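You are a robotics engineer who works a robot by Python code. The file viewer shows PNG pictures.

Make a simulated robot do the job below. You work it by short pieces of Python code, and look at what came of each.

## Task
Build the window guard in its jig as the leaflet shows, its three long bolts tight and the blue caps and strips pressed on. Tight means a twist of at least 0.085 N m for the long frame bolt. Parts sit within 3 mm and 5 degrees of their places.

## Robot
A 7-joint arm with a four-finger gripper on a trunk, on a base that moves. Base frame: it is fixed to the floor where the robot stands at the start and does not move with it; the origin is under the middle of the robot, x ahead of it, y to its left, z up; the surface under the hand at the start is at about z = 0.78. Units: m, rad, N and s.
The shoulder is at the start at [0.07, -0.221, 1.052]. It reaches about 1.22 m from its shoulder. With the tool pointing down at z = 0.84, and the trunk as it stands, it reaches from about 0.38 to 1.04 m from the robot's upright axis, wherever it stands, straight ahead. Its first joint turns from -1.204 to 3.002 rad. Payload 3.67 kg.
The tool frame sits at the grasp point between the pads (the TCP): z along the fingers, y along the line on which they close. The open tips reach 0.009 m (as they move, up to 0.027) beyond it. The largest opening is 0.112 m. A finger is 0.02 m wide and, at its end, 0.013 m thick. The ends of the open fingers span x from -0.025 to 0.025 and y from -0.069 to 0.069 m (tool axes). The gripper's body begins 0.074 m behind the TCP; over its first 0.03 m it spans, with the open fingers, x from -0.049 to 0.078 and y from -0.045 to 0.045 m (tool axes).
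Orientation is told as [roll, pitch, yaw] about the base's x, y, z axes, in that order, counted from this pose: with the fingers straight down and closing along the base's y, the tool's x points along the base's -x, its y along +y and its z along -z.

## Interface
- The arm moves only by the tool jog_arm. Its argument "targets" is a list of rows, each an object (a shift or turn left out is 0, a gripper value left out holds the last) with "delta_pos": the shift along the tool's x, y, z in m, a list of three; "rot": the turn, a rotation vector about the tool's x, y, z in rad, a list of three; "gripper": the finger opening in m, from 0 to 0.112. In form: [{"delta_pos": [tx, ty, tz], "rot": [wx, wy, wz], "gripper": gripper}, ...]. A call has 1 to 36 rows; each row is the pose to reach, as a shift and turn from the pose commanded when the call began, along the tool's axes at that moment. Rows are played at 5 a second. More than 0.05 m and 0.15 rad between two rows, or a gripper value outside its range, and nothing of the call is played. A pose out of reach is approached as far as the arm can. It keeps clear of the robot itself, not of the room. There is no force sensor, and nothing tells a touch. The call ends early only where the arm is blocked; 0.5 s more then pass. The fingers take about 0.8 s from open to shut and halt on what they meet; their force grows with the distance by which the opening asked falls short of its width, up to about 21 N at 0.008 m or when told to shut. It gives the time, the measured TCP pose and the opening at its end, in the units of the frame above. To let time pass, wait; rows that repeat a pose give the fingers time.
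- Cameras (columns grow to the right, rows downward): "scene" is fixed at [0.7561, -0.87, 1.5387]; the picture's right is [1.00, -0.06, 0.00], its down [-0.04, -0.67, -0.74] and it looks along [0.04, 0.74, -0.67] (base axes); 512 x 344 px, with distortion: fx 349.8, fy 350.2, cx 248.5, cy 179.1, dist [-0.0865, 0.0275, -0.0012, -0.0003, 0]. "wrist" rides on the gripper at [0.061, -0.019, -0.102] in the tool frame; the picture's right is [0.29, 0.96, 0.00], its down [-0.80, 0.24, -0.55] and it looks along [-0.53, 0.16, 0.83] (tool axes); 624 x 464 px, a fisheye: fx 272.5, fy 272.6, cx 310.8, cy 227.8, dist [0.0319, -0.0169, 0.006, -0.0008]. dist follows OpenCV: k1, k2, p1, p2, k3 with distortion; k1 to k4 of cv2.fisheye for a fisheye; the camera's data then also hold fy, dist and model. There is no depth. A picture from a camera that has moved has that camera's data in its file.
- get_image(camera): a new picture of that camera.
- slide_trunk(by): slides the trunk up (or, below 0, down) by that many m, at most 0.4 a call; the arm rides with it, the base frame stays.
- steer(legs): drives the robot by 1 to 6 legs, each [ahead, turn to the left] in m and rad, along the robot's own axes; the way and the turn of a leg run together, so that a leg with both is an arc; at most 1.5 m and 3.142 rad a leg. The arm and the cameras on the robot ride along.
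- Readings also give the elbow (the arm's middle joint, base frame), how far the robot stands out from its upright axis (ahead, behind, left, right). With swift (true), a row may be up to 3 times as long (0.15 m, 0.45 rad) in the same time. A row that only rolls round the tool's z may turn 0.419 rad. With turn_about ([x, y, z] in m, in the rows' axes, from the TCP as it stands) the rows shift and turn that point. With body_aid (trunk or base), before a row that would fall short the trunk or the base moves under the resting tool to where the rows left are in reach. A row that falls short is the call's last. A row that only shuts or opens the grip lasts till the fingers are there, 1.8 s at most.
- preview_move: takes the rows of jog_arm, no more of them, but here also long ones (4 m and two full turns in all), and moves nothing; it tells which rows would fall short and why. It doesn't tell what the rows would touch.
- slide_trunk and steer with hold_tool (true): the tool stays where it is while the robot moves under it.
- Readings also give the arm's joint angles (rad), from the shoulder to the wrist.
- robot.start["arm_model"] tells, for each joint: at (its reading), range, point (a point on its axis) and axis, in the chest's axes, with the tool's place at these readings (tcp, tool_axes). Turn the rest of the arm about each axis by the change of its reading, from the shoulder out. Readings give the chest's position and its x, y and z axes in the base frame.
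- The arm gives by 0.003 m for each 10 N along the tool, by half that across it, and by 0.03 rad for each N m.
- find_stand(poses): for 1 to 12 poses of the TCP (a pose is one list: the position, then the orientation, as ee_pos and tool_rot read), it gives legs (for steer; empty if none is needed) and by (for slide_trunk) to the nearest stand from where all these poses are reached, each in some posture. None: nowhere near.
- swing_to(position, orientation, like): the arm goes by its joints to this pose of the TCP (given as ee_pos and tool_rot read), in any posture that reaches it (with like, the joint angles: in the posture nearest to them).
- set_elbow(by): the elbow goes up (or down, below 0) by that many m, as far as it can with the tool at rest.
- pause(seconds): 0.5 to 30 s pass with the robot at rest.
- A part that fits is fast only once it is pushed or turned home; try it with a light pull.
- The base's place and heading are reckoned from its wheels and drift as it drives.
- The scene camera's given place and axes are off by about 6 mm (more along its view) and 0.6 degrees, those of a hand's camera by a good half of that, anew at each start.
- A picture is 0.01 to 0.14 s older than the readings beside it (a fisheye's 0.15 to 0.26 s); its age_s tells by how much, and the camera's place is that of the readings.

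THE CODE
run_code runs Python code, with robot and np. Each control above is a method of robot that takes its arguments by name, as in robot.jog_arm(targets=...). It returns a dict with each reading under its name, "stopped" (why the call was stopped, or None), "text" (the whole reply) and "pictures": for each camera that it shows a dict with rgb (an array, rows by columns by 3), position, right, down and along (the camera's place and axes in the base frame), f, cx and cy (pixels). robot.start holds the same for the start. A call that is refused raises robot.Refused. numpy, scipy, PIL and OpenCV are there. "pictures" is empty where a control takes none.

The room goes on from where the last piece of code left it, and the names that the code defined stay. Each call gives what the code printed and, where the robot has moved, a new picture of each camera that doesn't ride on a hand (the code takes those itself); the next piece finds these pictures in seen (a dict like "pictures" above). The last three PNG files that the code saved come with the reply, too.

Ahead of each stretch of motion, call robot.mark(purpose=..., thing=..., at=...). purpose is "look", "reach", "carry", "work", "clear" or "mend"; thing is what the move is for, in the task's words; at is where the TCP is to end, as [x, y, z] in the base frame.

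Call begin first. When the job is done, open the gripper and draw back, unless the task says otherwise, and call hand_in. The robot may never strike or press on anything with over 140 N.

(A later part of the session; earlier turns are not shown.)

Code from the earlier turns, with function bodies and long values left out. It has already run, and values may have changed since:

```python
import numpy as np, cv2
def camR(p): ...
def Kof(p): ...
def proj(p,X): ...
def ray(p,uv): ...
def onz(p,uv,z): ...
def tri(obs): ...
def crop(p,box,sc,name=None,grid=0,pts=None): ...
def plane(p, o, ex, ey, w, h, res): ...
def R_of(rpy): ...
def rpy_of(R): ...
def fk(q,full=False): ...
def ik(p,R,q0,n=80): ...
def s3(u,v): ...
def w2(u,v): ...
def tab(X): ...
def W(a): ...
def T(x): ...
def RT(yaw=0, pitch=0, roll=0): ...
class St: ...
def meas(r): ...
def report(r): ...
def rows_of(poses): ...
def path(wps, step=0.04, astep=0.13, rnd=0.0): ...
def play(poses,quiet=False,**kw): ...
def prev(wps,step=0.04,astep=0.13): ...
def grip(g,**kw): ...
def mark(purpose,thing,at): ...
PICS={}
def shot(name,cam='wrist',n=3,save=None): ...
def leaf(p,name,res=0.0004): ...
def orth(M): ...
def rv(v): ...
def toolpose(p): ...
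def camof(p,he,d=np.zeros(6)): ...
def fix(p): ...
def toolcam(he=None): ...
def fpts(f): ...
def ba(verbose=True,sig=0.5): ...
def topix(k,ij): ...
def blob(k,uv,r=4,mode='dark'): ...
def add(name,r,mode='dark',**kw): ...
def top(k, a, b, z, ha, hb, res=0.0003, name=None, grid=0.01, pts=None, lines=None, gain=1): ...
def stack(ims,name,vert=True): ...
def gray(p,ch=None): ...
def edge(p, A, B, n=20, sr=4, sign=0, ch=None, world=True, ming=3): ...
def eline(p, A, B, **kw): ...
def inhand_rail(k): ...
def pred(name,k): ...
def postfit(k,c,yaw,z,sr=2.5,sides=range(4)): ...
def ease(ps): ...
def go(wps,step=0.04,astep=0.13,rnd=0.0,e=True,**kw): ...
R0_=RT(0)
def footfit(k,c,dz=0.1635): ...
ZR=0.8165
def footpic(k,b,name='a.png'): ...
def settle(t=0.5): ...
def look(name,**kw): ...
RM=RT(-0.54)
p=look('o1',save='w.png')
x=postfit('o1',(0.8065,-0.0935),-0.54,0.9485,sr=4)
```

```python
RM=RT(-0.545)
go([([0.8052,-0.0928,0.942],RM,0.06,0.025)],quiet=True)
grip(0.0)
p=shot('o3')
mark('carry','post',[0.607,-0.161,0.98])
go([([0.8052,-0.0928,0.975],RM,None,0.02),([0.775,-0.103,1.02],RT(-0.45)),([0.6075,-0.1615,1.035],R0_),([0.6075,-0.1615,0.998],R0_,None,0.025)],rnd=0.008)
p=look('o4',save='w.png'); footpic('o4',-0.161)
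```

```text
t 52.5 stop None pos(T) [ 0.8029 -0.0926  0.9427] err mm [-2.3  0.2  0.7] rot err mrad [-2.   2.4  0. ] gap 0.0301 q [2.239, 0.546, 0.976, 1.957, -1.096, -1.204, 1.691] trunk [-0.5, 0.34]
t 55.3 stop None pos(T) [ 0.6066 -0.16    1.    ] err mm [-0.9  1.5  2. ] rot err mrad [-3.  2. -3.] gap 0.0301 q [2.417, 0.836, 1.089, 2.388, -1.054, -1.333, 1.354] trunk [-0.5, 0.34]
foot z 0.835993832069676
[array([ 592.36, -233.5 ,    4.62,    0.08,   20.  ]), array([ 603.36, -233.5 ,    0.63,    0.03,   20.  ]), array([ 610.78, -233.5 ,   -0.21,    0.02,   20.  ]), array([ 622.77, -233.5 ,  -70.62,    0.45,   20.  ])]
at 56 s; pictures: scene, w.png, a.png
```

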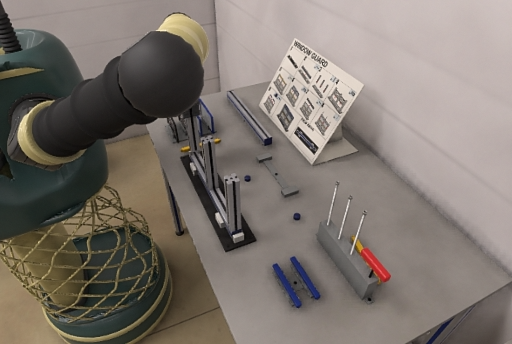

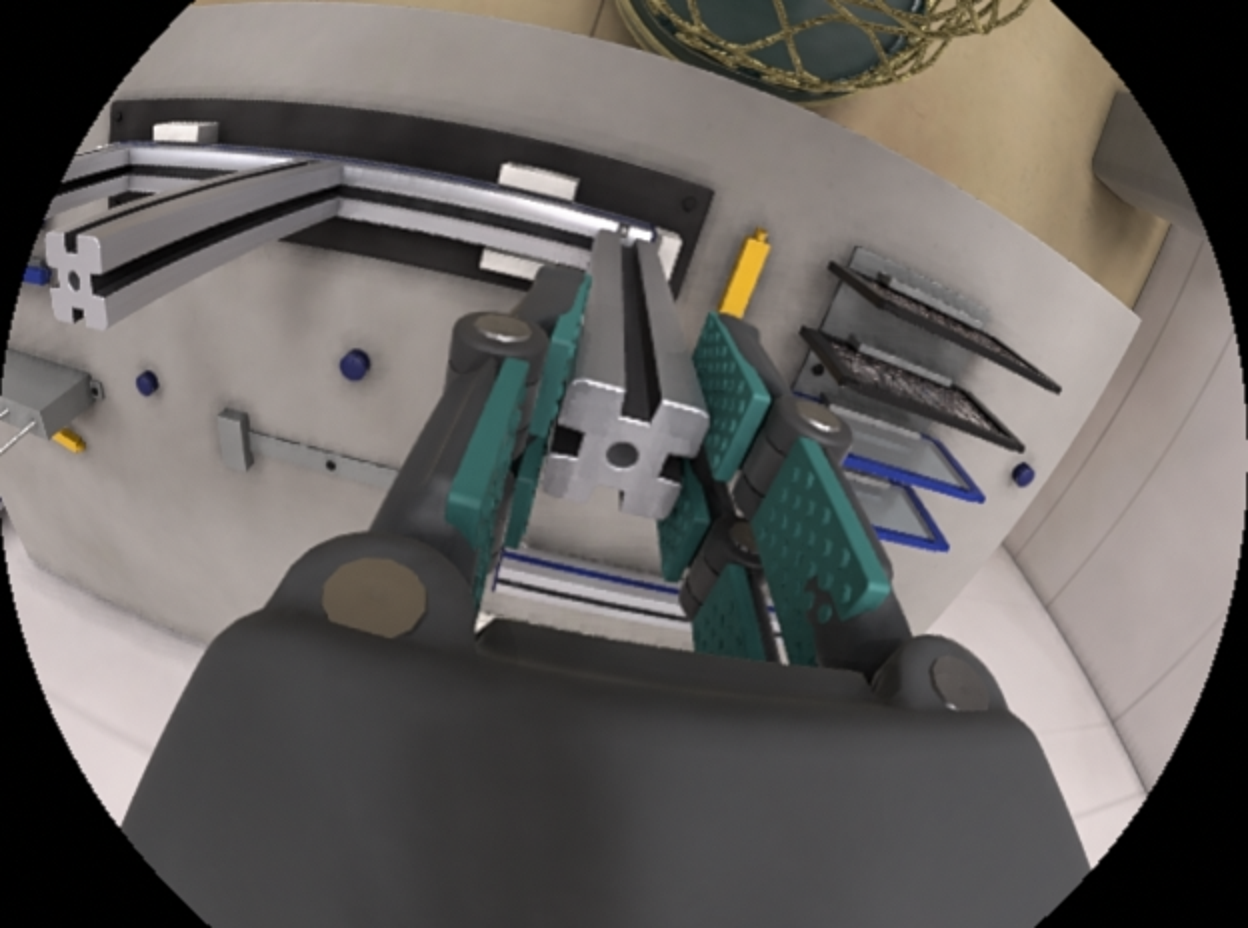

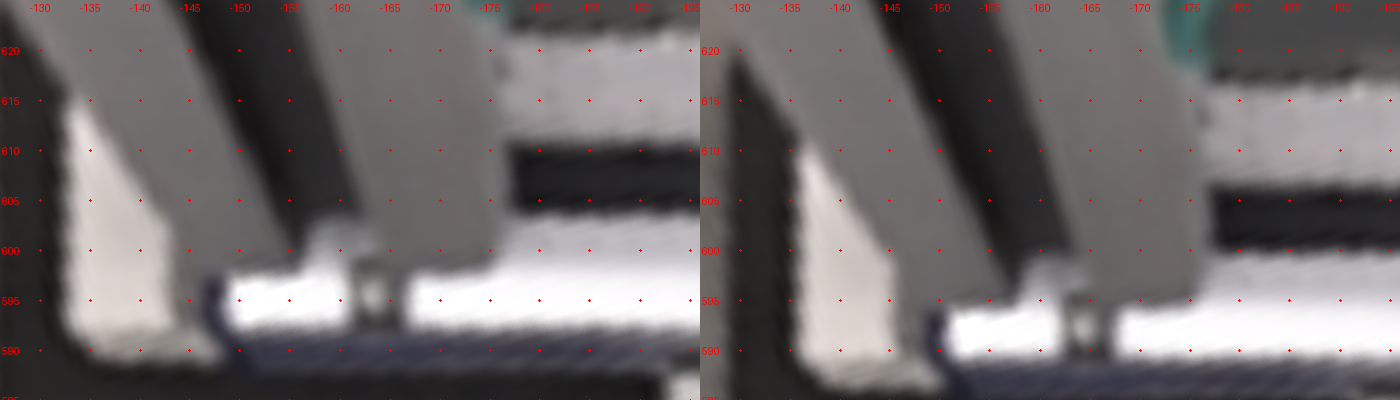

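```python
go([([0.6075-0.002,-0.1615-0.0021,0.994],R0_,None,0.007),([0.6075-0.002,-0.1615-0.0021,0.976],R0_,None,0.006)])
p=look('o5')
crop(p,(270,70,380,180),9,'a.png',grid=10)
```

```text
t 57.1 stop None pos(T) [ 0.6039 -0.1631  0.9798] err mm [-1.6  0.5  3.8] rot err mrad [ 1. -0. -4.] gap 0.0301 q [2.391, 0.845, 1.073, 2.412, -1.1, -1.311, 1.372] trunk [-0.5, 0.34]
at 58 s; pictures: scene, a.png
```

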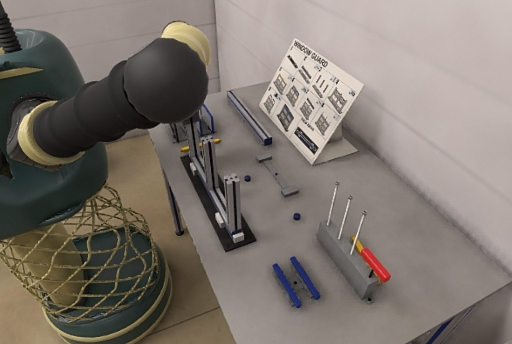

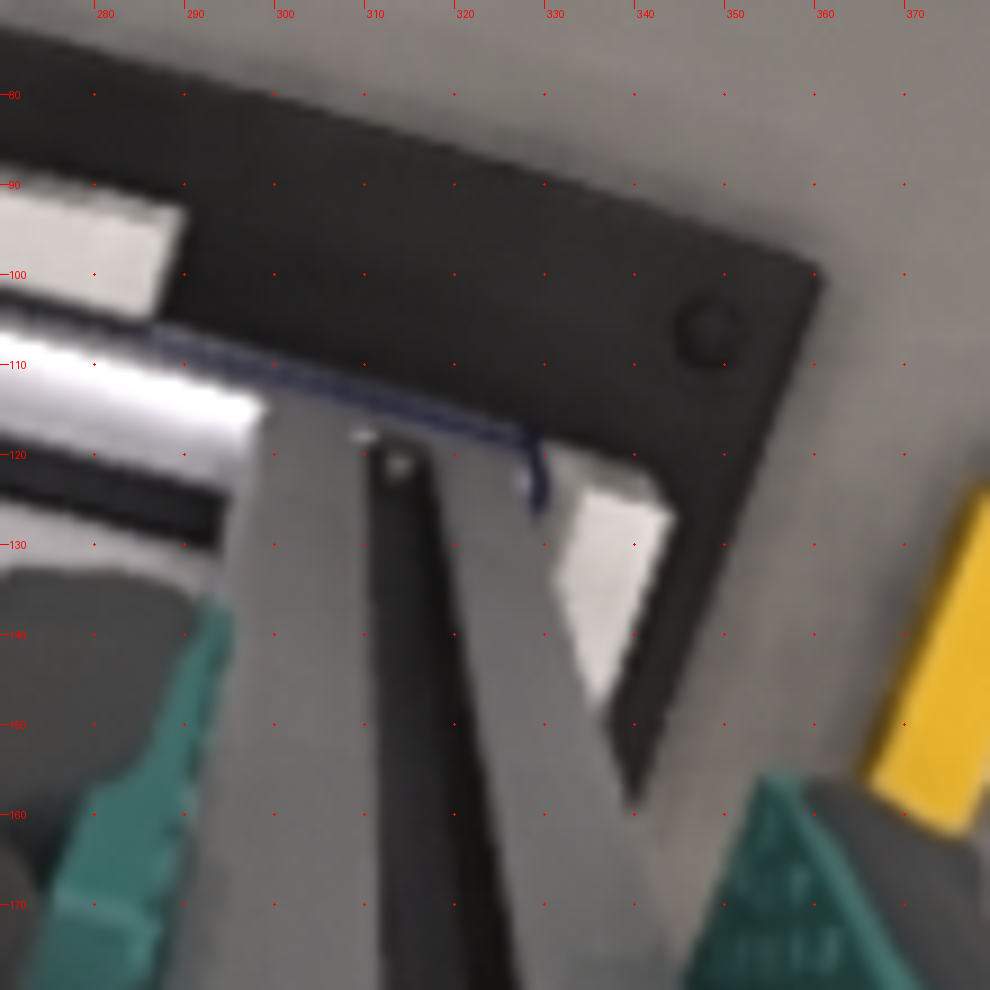

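```python
crop(PICS['o4'],(390,110,550,290),7,'a.png',grid=10)
crop(PICS['n4'],(450,155,600,300),7,'b.png',grid=10)
stack([top('w1',0.65,0.04,0.857,0.09,0.10),top('o4',0.65,0.04,0.857,0.09,0.10)],'c.png',False)
```

```text
at 58 s; pictures: a.png, b.png, c.png
```

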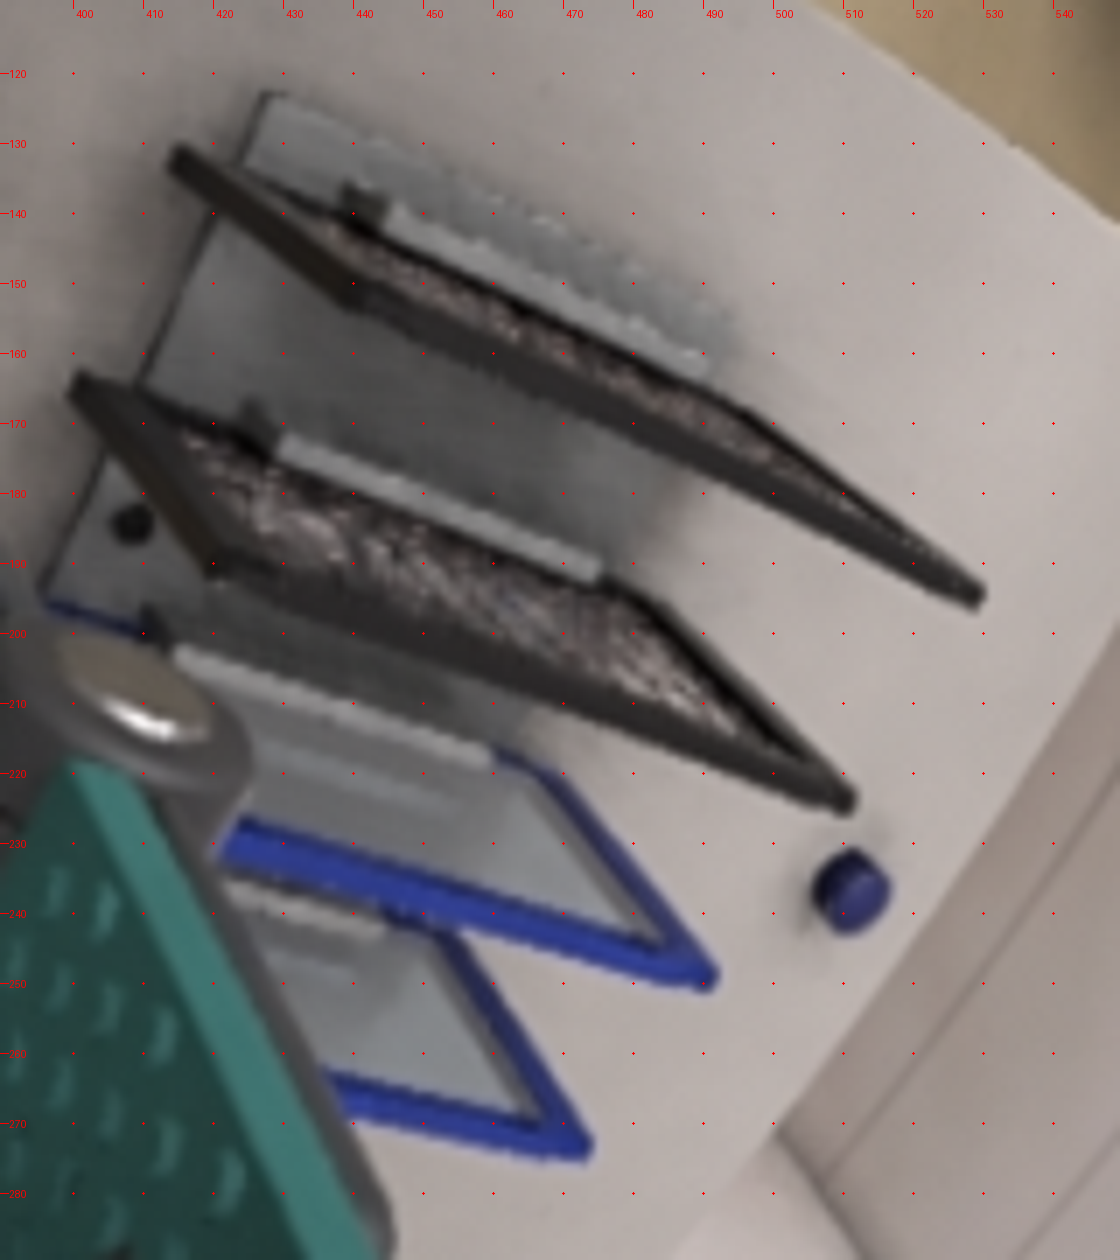

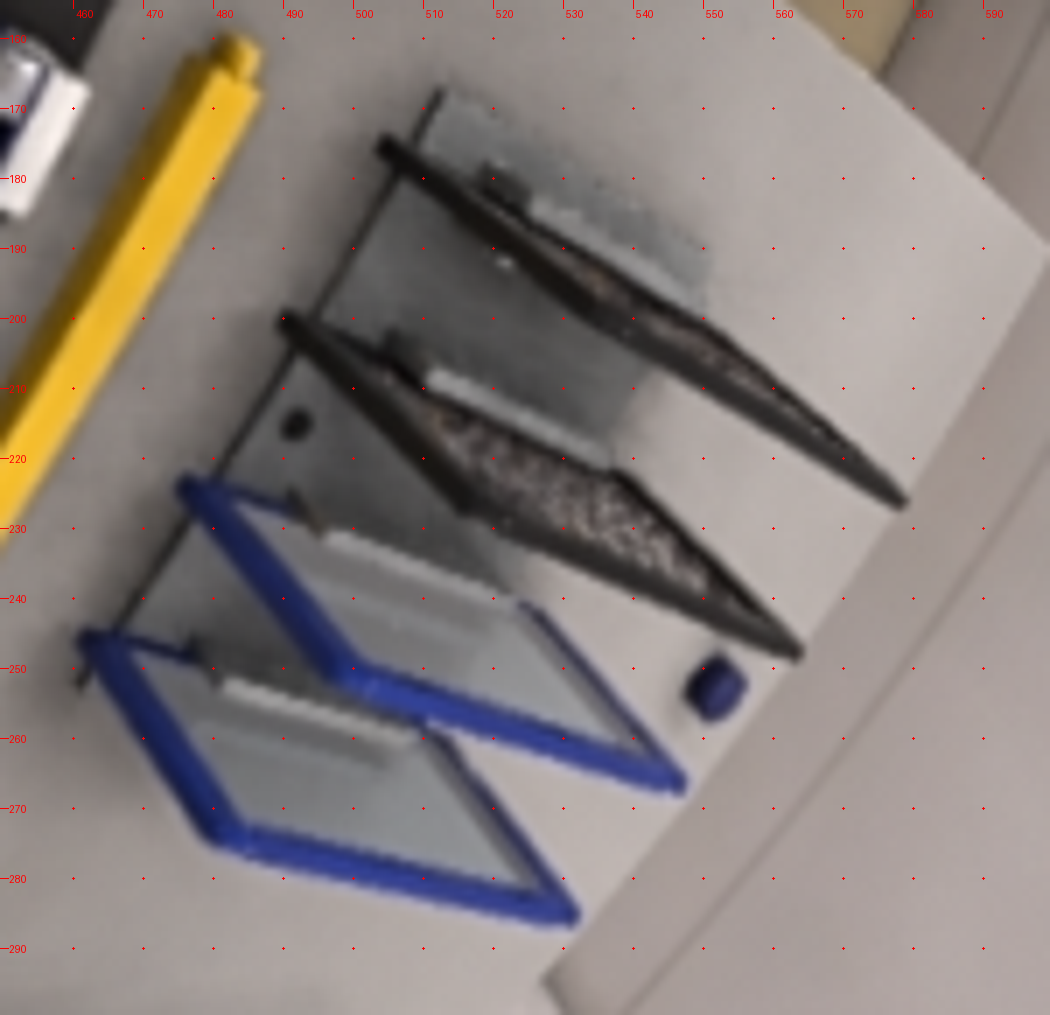

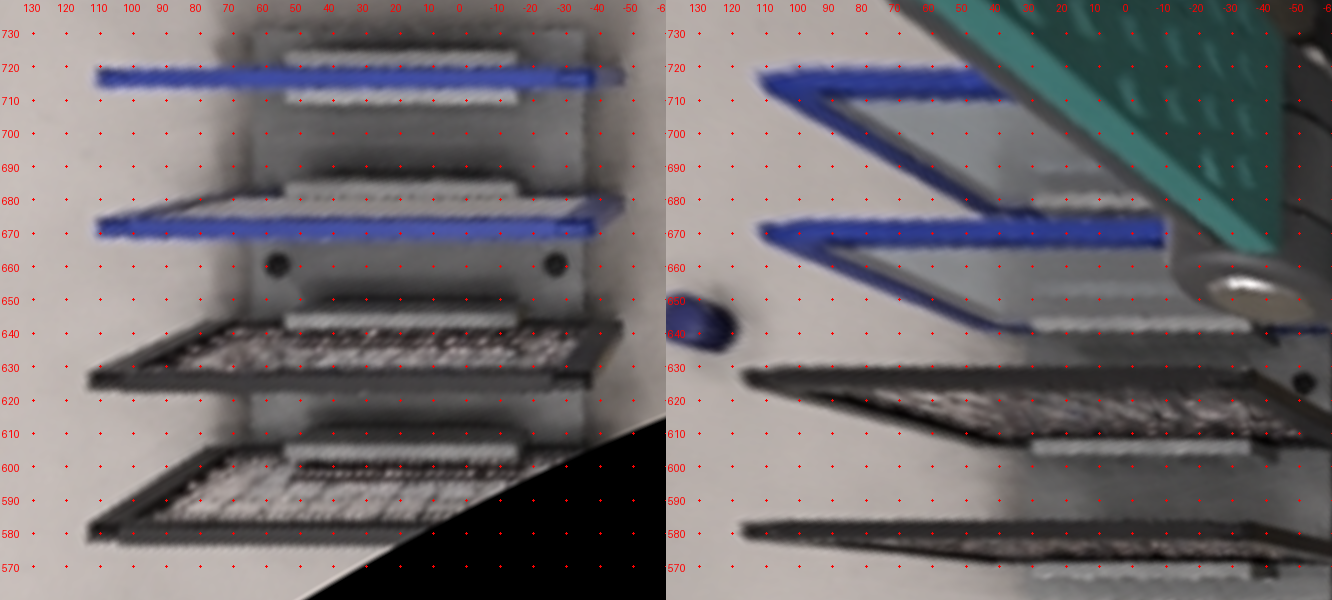

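```python
mark('clear','post',[0.606,-0.1636,1.04])
play([[W([0.6058,-0.1636,0.9785]),R0_,0.06]],quiet=True)
mark('reach','mesh panel',[0.581,0.05,0.87])
RP=RT(np.pi/2)
go([([0.606,-0.1636,1.035],R0_,0.06,0.025),([0.595,-0.04,1.03],RT(0.8),0.034),([0.581,0.05,0.97],RP,0.034),([0.581,0.05,0.925],RP,0.034,0.03)],rnd=0.01,astep=0.14)
p=look('p1',save='w.png'); shot('s8','scene',8)
stack([top('p1',0.62,0.04,0.862,0.06,0.10,res=0.00015)],'c.png',False)
```

```text
t 62.6 stop None pos(T) [0.5781 0.0481 0.9249] err mm [-2.9 -1.9 -0.1] rot err mrad [0.  0.  2.2] gap 0.0337 q [2.073, 0.377, 1.347, 2.292, -1.223, -1.255, 0.234] trunk [-0.5, 0.34]
at 63 s; pictures: scene, w.png, c.png
```

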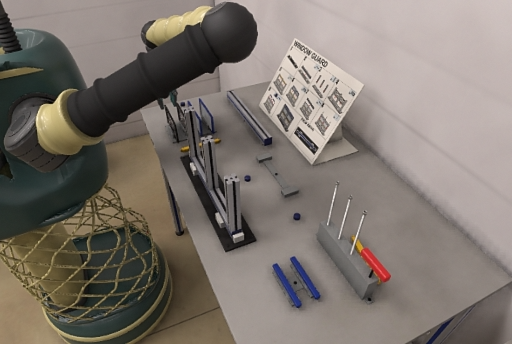

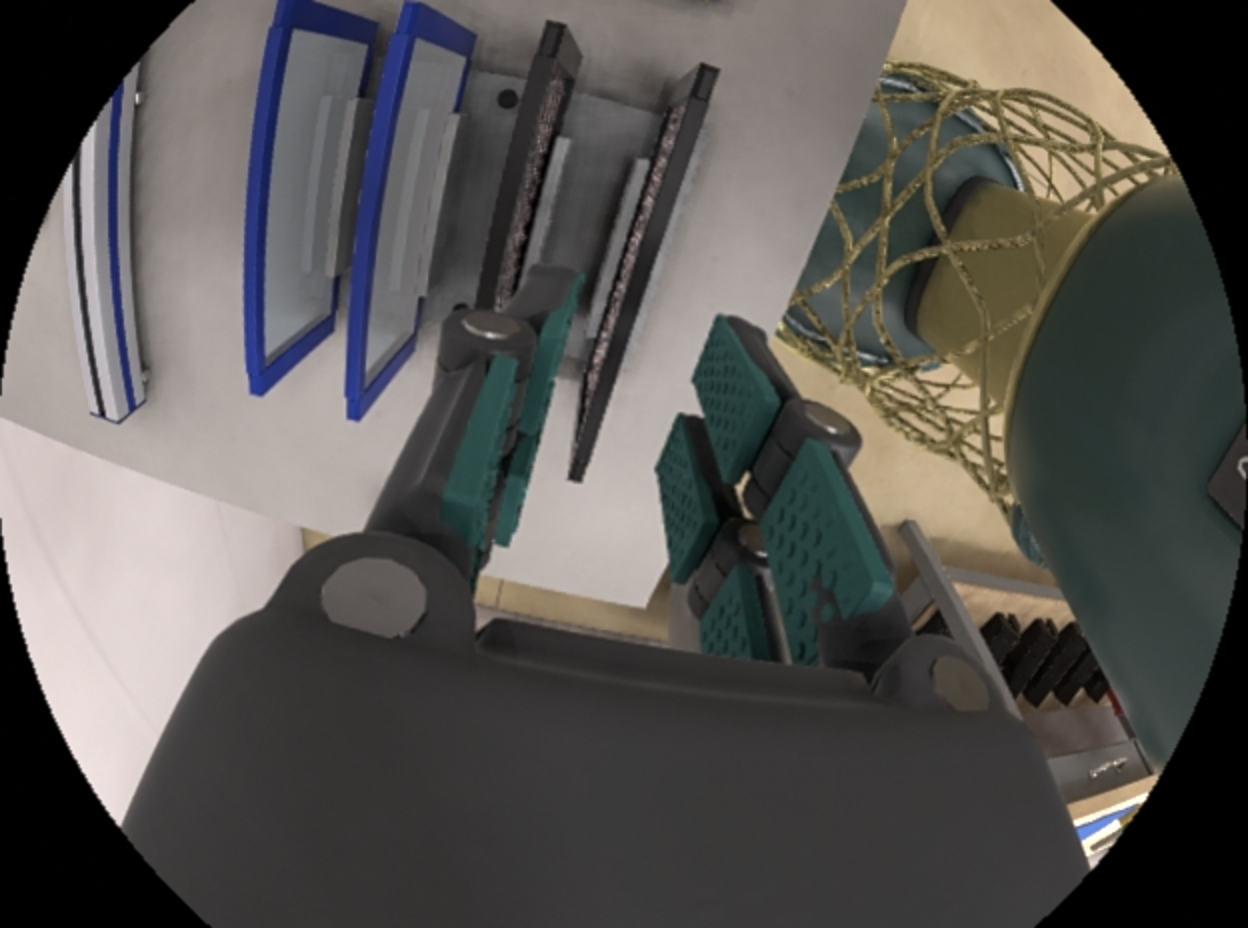

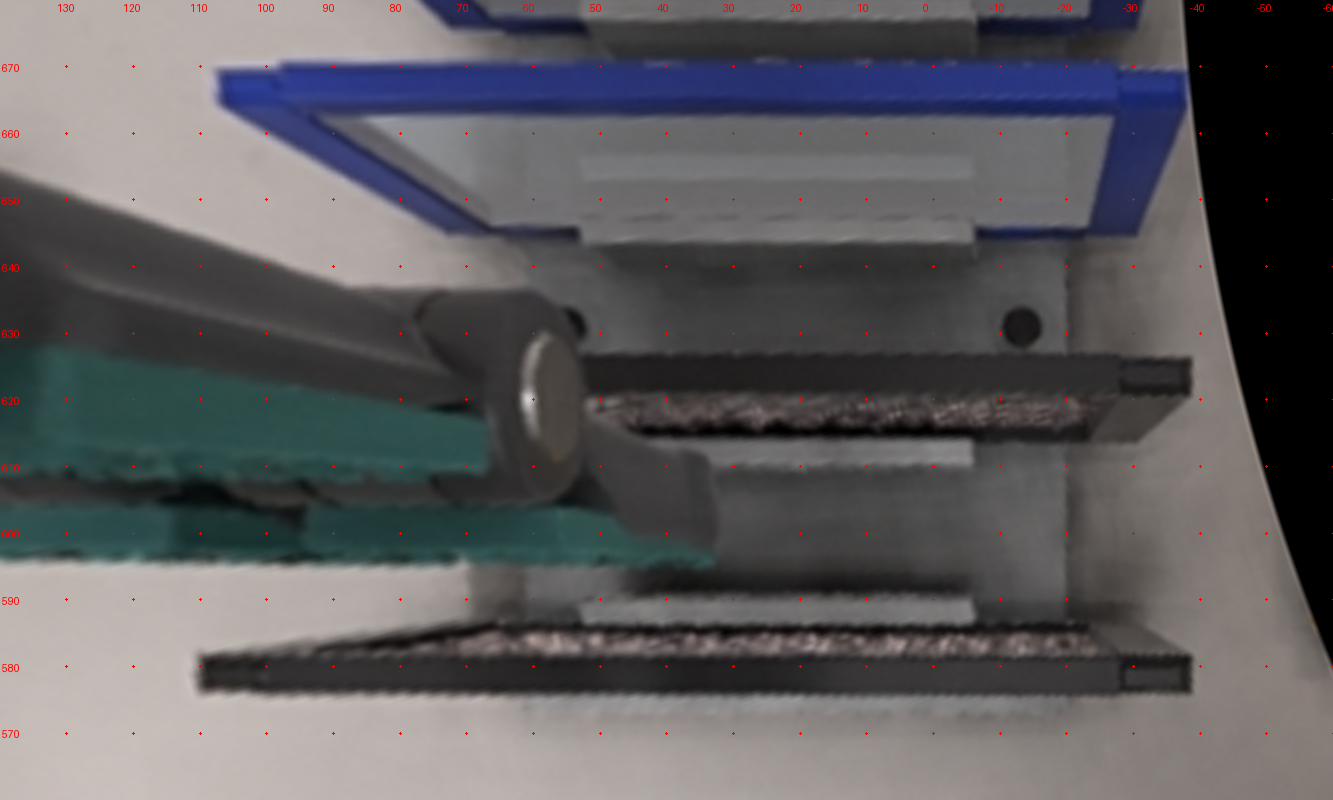

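```python
go([([0.5803,0.0505,0.866],RP,0.030,0.025)])
grip(0.0)
p=look('p2',save='a.png')
```

```text
t 64.5 stop None pos(T) [0.5782 0.0504 0.8653] err mm [-2.1 -0.1 -0.7] rot err mrad [0.  0.  1.2] gap 0.0297 q [2.007, 0.346, 1.271, 2.309, -1.347, -1.197, 0.286] trunk [-0.5, 0.34]
t 65.3 stop None pos(T) [0.5784 0.0501 0.8651] err mm [-1.9 -0.4 -0.9] rot err mrad [-0.   2.   1.2] gap 0.0054 q [2.007, 0.346, 1.271, 2.309, -1.347, -1.197, 0.286] trunk [-0.5, 0.34]
at 66 s; pictures: scene, a.png
```

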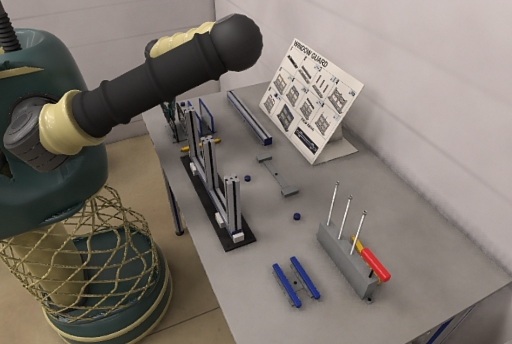

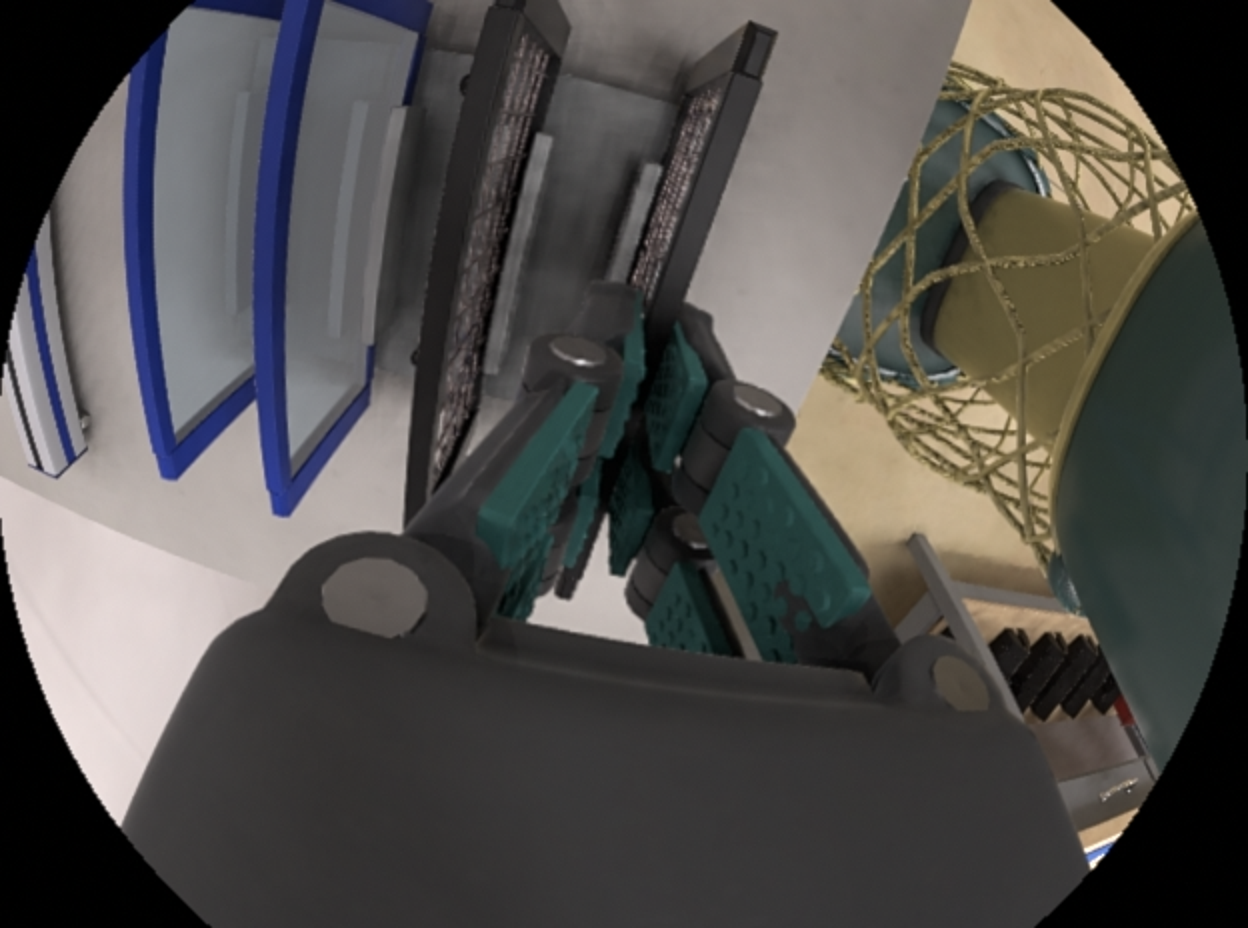

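```python
prev([([0.58,0.05,1.09],RP),([0.608,-0.404,1.09],RP),([0.608,-0.404,0.895],RP)])
prev([([0.58,0.05,1.09],RP),([0.608,-0.503,1.26],RP),([0.608,-0.503,1.04],RP),([0.608,-0.333,1.26],RP),([0.608,-0.163,1.26],RP)])
print(T(St.last['elbow']))
tc=toolcam(); tc['rgb']=PICS['p2']['rgb']
crop(PICS['p2'],(325,0,405,70),12,'a.png',grid=10)
crop(PICS['p2'],(260,260,320,320),12,'b.png',grid=10)
```

```text
every row is in reach
would fall short: row 2, 3 (row 2: joint 1, 6 at its end (1 is at the shoulder); short by 0.049 m and 0.0 rad; another posture of the arm reaches the last pose; with body_aid the robot looks for a place from which the rows are in reach)
[ 0.6715 -0.3917  1.2557]
at 66 s; pictures: scene, a.png, b.png
```

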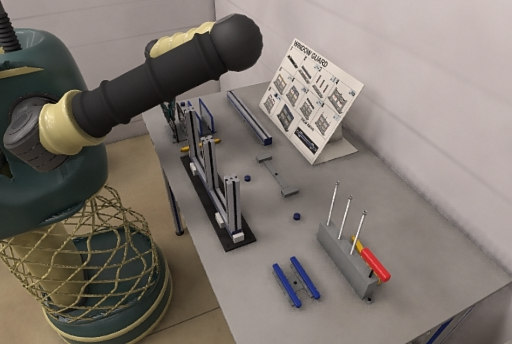

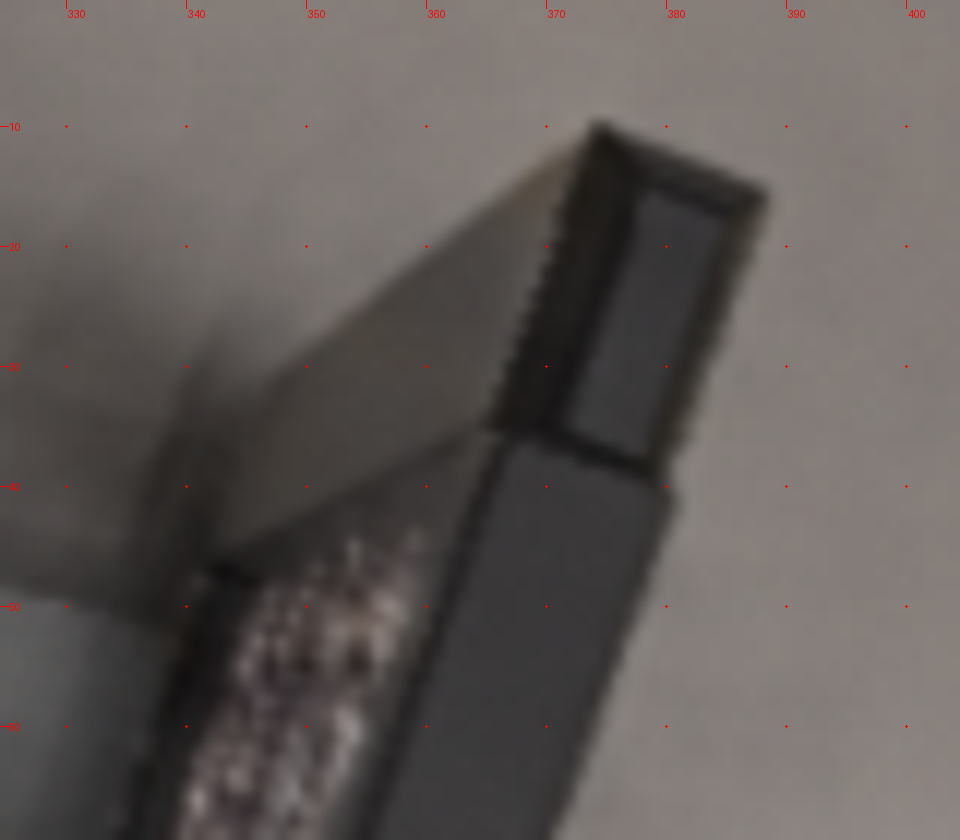

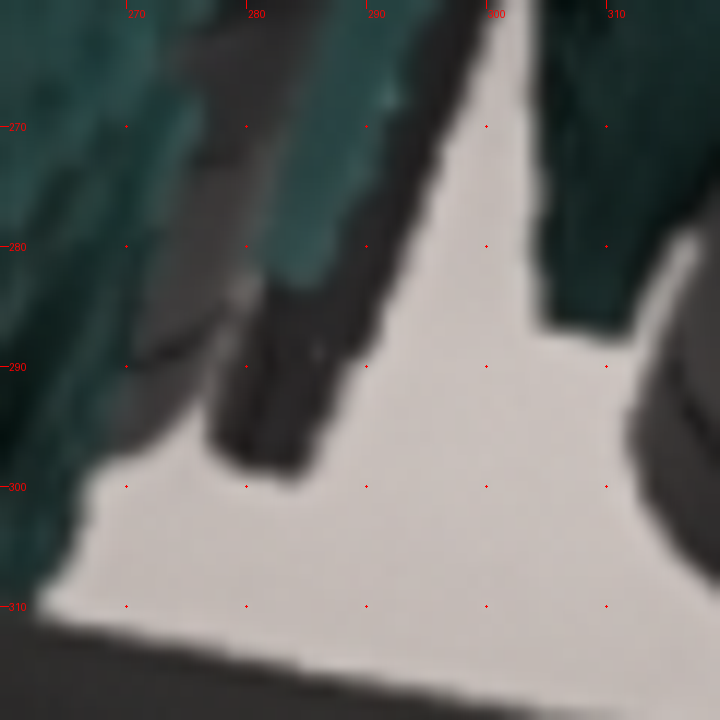

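```python
mark('carry','mesh panel',[0.607,-0.404,0.895])
r=robot.slide_trunk(by=0.22); print(r['text']); St.p=St.p+np.array([0,0,0.22]); St.last=r; report(r)
```

```text
clock: 69.0
ee_pos: [0.5227, 0.2526, 1.0864]
tool_rot: [0.002, 0.0, 1.936]
finger_gap: 0.0054
joint angles: [2.005, 0.347, 1.272, 2.309, -1.346, -1.201, 0.286]
elbow: [0.7661, -0.1262, 1.4718]
trunk travel left (down, up): [-0.72, 0.12]
robot x, y, heading: [0.1429, 0.0208, 0.364]
stands out: [0.615, 0.28, 0.3, 0.454]
chest position: [0.1435, 0.0249, 1.2712]
chest axes: [[0.9344, 0.3563, -0.0002], [-0.3563, 0.9344, 0.0004], [0.0004, -0.0003, 1.0]]
t 69.0 stop None pos(T) [0.5784 0.05   1.0864] err mm [-1.9 -0.5  0.4] rot err mrad [-0.   2.   1.2] gap 0.0054 q [2.005, 0.347, 1.272, 2.309, -1.346, -1.201, 0.286] trunk [-0.72, 0.12]
at 69 s; pictures: scene
```

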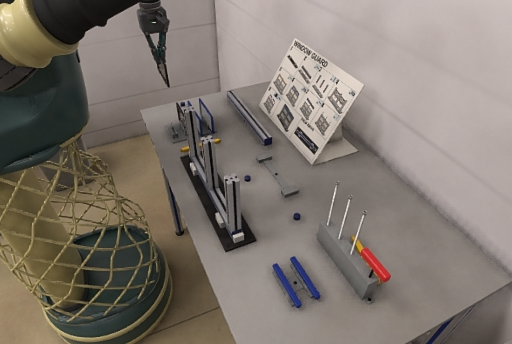

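```python
prev([([0.6085,-0.404,1.095],RP),([0.6085,-0.404,0.895],RP)])
go([([0.595,-0.05,1.10],RP),([0.6085,-0.39,1.098],RP),([0.6085,-0.404,1.077],RP,None,0.02)])
p=look('p3',save='w.png')
ZQ=0.9865
stack([top('p3',0.607,-0.42,ZQ,0.025,0.105,res=0.00015,grid=0.005),top('p3',0.607,-0.42,T(toolpose(p)[0])[2]-0.0835,0.025,0.105,res=0.00015,grid=0.005),top('p3',0.607,-0.42,T(toolpose(p)[0])[2]-0.004,0.025,0.105,res=0.00015,grid=0.005)],'c.png')
crop(p,(310,0,400,70),12,'a.png',grid=10)
```

```text
every row is in reach
t 72.5 stop None pos(T) [ 0.6067 -0.4048  1.0769] err mm [-1.8 -0.8 -0.1] rot err mrad [-0.   2.   1.2] gap 0.0056 q [2.185, 1.487, 1.005, 2.417, -1.504, -1.566, -0.654] trunk [-0.72, 0.12]
at 73 s; pictures: scene, w.png, c.png, a.png
```

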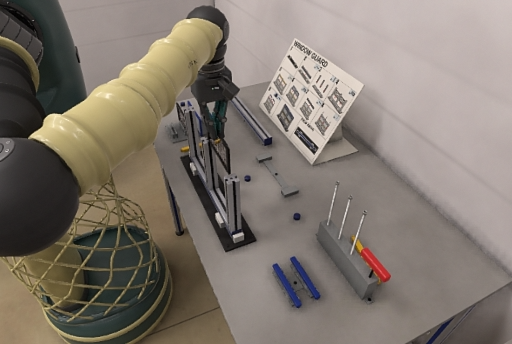

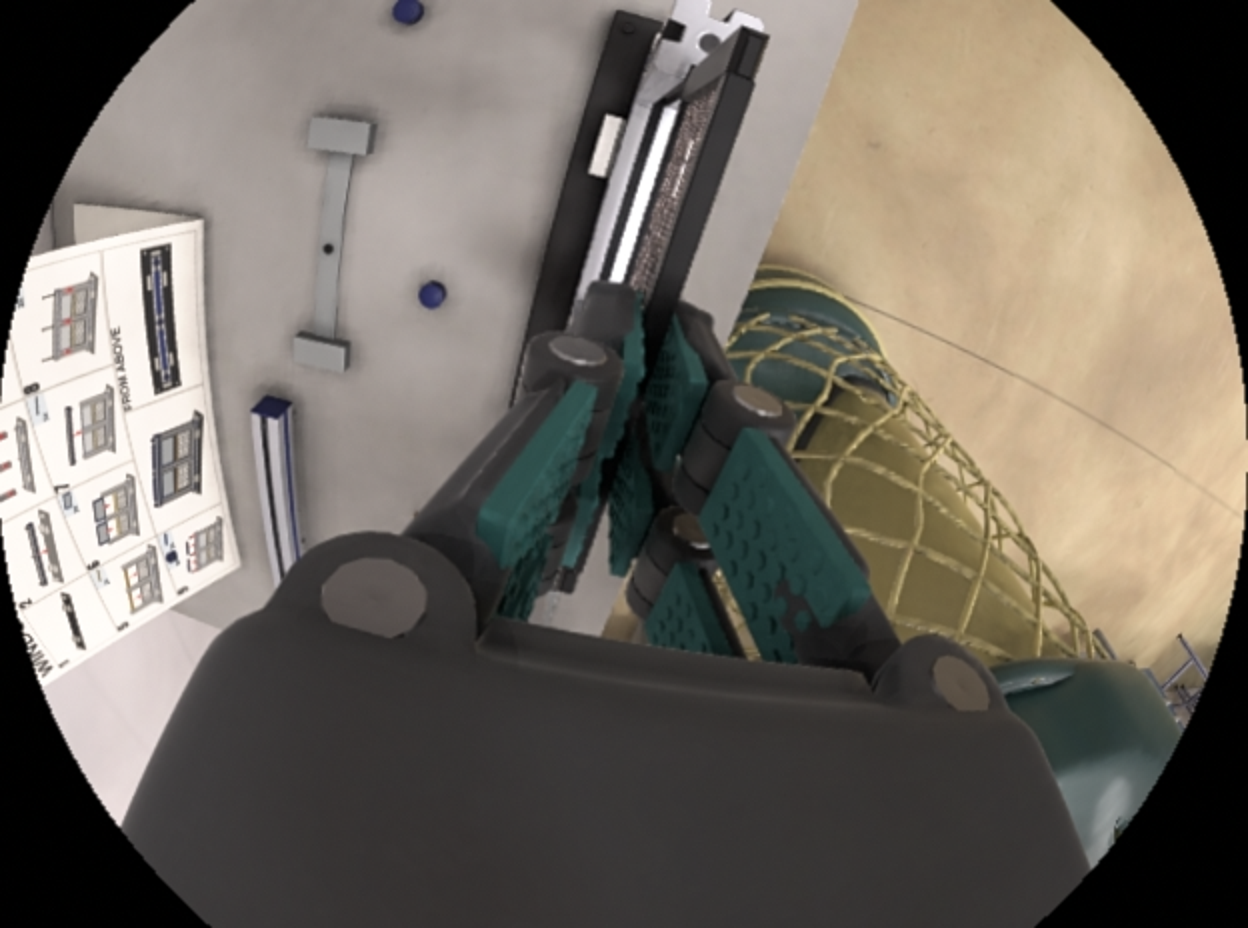

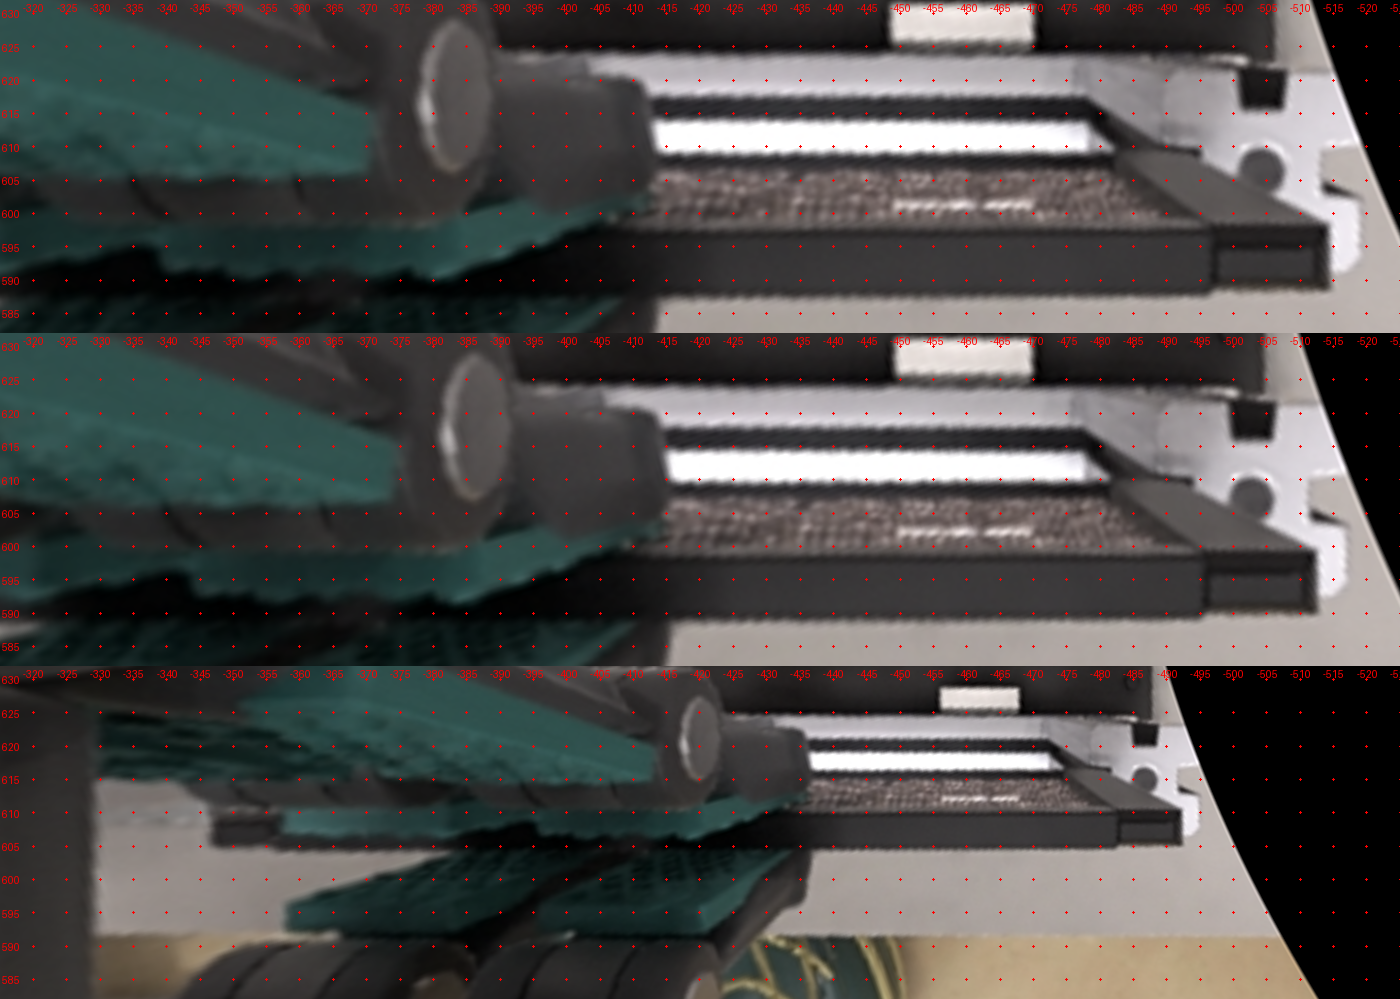

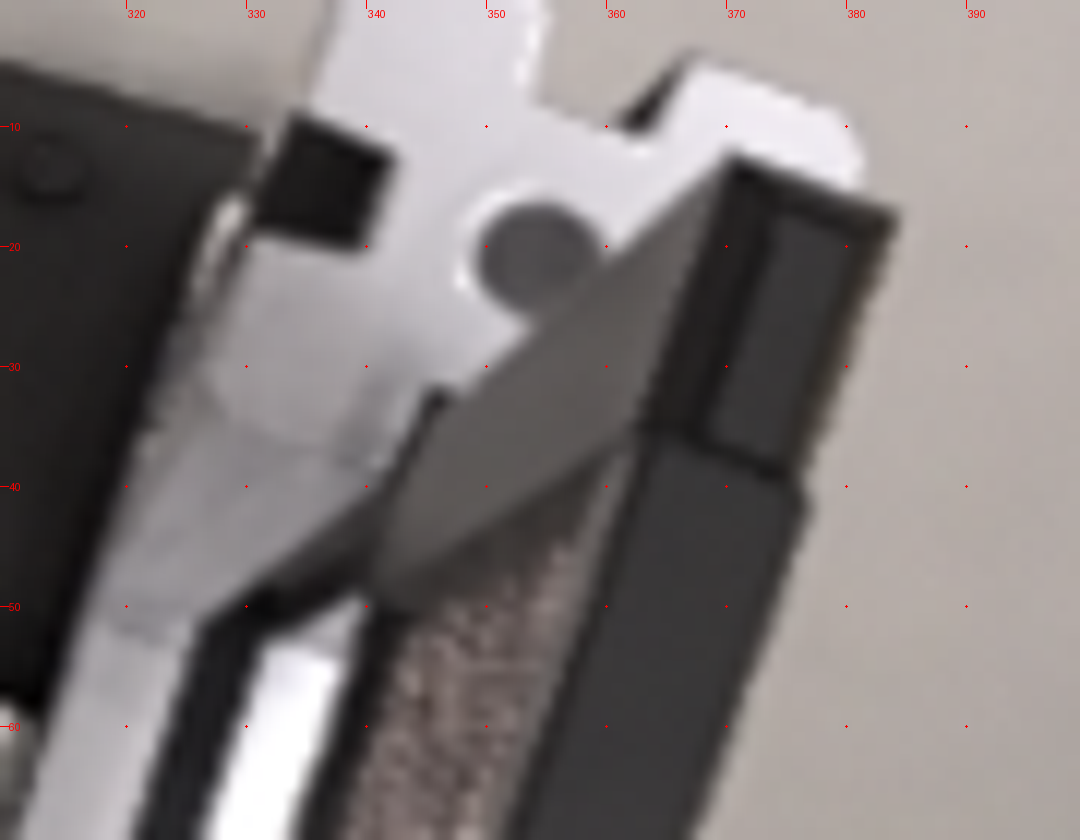

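```python
tc=toolcam()
def tz(uv,z): return onz(tc,uv,z)*1000
print('p2',tz((374.3,9.5),0.006),tz((365,35),0.006),tz((342,46.3),0.0815),tz((283,299.3),0.004),tz((380.5,40),0.004))
print('p3',tz((370.3,12.5),0.0085),tz((362.5,35),0.0085),tz((340.5,49),0.084),tz((283,295),0.0065),tz((376.8,41),0.0065))
def topedge(k,z):
    tc=toolcam(); tc['rgb']=PICS[k]['rgb']; o=[]
    for y in (0.0027,):
        uv=edge(tc,[0.075,y,z],[0.035,y,z],world=False,sr=5); X=onz(tc,uv,z); o.append(np.polyfit(X[:,0],X[:,1],1)*1000)
    return o
print(topedge('p2',0.004),topedge('p3',0.0065))
stack([crop(PICS['p2'],(260,260,320,320),10,grid=10),crop(PICS['p3'],(260,260,320,320),10,grid=10)],'b.png',False)
stack([crop(PICS['p2'],(280,130,370,240),7,grid=10),crop(PICS['p3'],(280,130,370,240),7,grid=10)],'a.png',False)
```

```text
p2 [88.8911 -2.2994  6.    ] [77.8143 -2.4053  6.    ] [78.22   -2.6556 81.5   ] [-61.5852   1.1254   4.    ] [77.8177  3.3202  4.    ]
p3 [87.7728 -2.9774  8.5   ] [77.8815 -2.937   8.5   ] [76.4305 -2.7975 84.    ] [-60.6254   0.7319   6.5   ] [77.3162  2.6285  6.5   ]
[array([3.7975, 3.407 ])] [array([-2.8453,  3.0932])]
at 73 s; pictures: b.png, a.png
```

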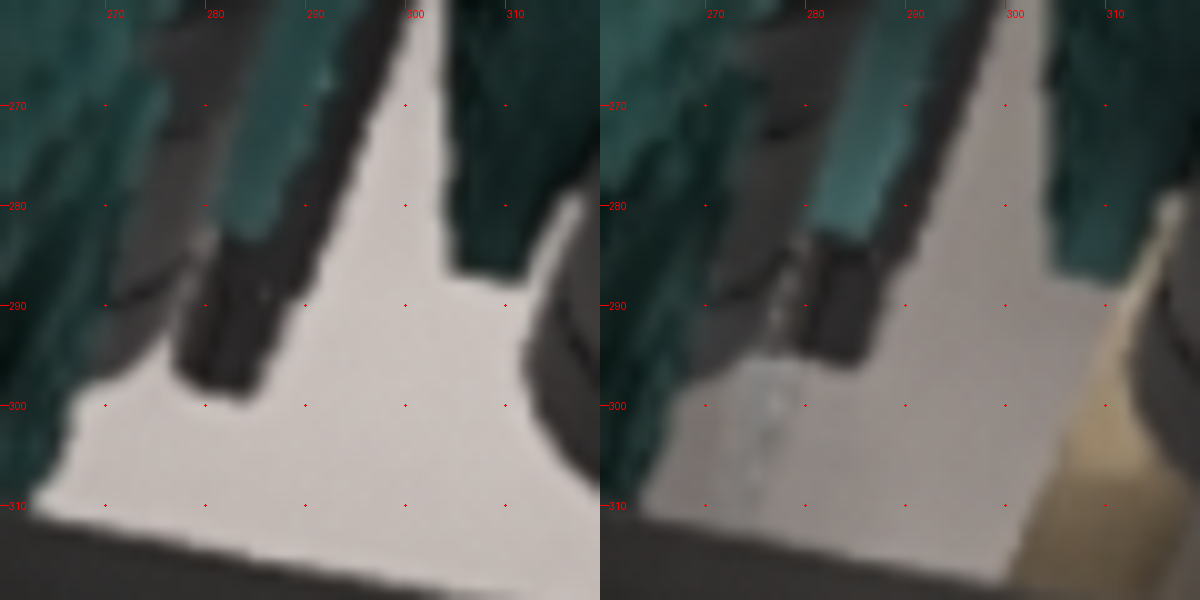

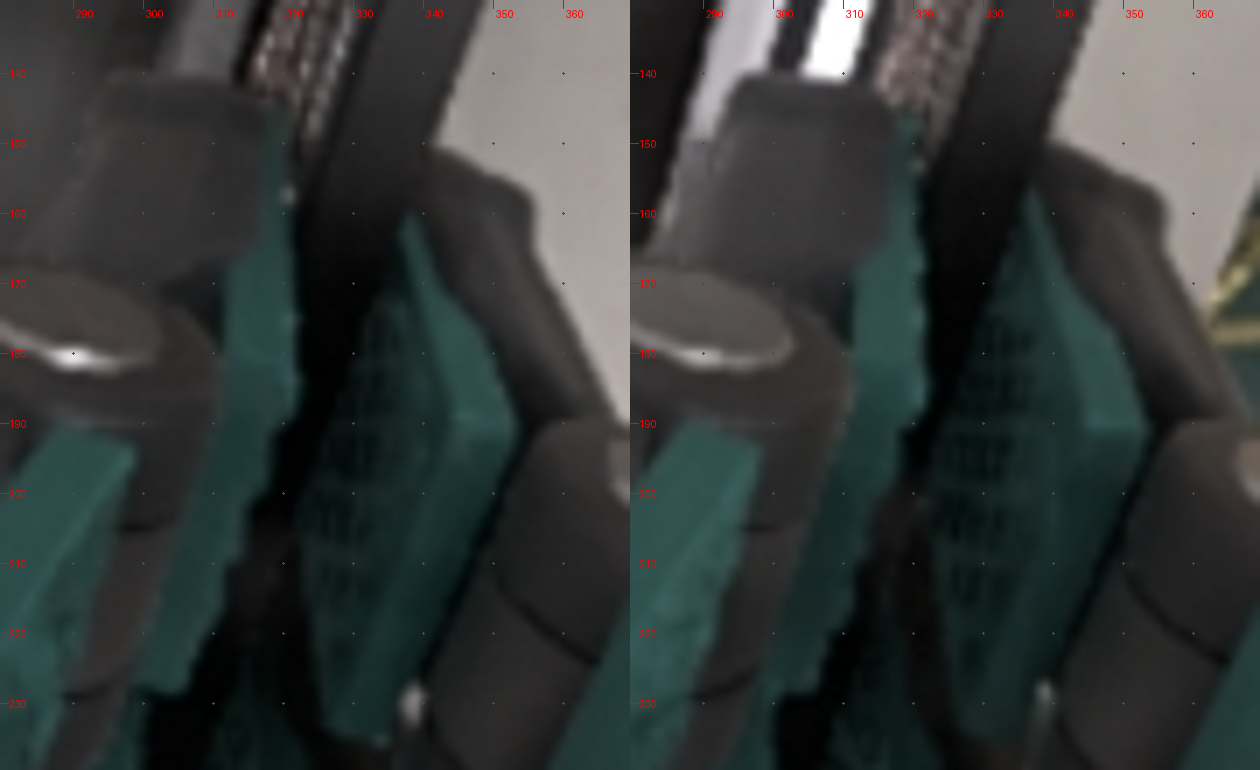

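```python
for k,c in (('n4',-0.5035),('n6',-0.5035),('n7',-0.5035),('o4',-0.3335),('o5',-0.3335),('p3',-0.5035)):
    uv=proj(PICS[k],W([0.607,c,ZQ]))[0]; 
    try:
        u=blob(k,uv,7,'cap'); print(k,uv,u,T(onz(PICS[k],u,ZQ)))
    except Exception as e: print(k,e)
stack([top(k,0.607,c,ZQ,0.025,0.025,res=0.00015,grid=0.005) for k,c in (('n6',-0.5035),('o4',-0.3335),('o5',-0.3335),('p3',-0.5035))],'a.png',False)
```

```text
n4 [ 38.6576 137.3929] [ 43.4247 137.0917] [ 0.6062 -0.4982  0.9865]
n6 [ 34.2615 142.1443] [ 34.3302 143.1232] [ 0.6076 -0.5035  0.9865]
n7 [ 16.8851 156.608 ] [ 15.6849 156.1204] [ 0.6069 -0.5048  0.9865]
o4 [ 37.2414 140.2939] [ 36.6917 139.7781] [ 0.6067 -0.3341  0.9865]
o5 [ 16.0122 157.1591] [ 16.7381 156.7822] [ 0.6066 -0.3326  0.9865]
p3 [353.2339  21.7762] [356.3965  23.412 ] [ 0.6047 -0.5031  0.9865]
at 73 s; pictures: a.png
```

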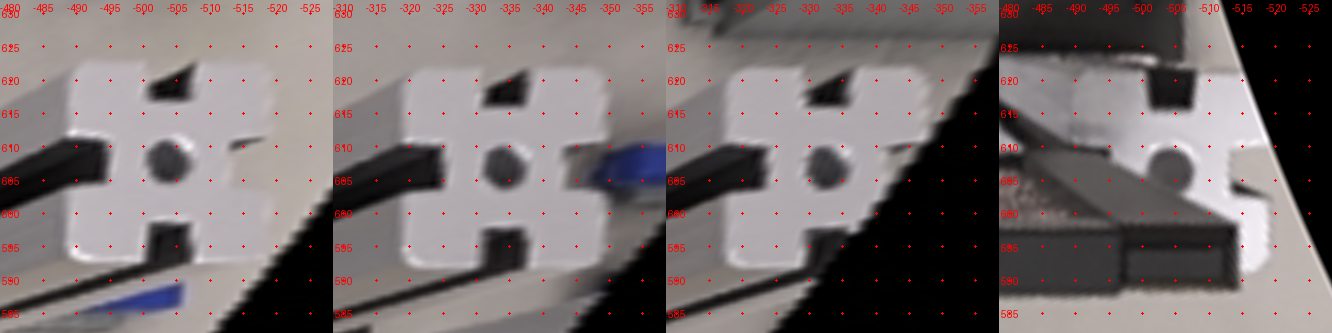

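```python
print([eline('p3',[a,-0.37,ZR],[a,-0.48,ZR],sr=2.5) for a in (0.603,0.610,0.6215)])
print(eline('p3',[0.6045,-0.44,1.066],[0.6045,-0.48,1.066],sr=3))
go([([0.6079,-0.4058,1.077],RP,None,0.02),([0.6079,-0.4058,1.058],RP,None,0.005)])
p=look('p4',save='w.png')
crop(p,(310,0,400,70),12,'a.png',grid=10)
```

```text
[array([ 603.68, -425.  ,   -4.61,    0.07,   20.  ]), array([ 610.73, -425.  ,   -1.31,    0.06,   20.  ]), array([ 622.18, -425.  ,   -5.7 ,    0.14,   20.  ])]
None
t 74.4 stop None pos(T) [ 0.6069 -0.4074  1.0585] err mm [-1.  -1.6  0.5] rot err mrad [-0.   2.   1.2] gap 0.0056 q [2.162, 1.491, 0.979, 2.417, -1.541, -1.538, -0.66] trunk [-0.72, 0.12]
at 75 s; pictures: scene, w.png, a.png
```

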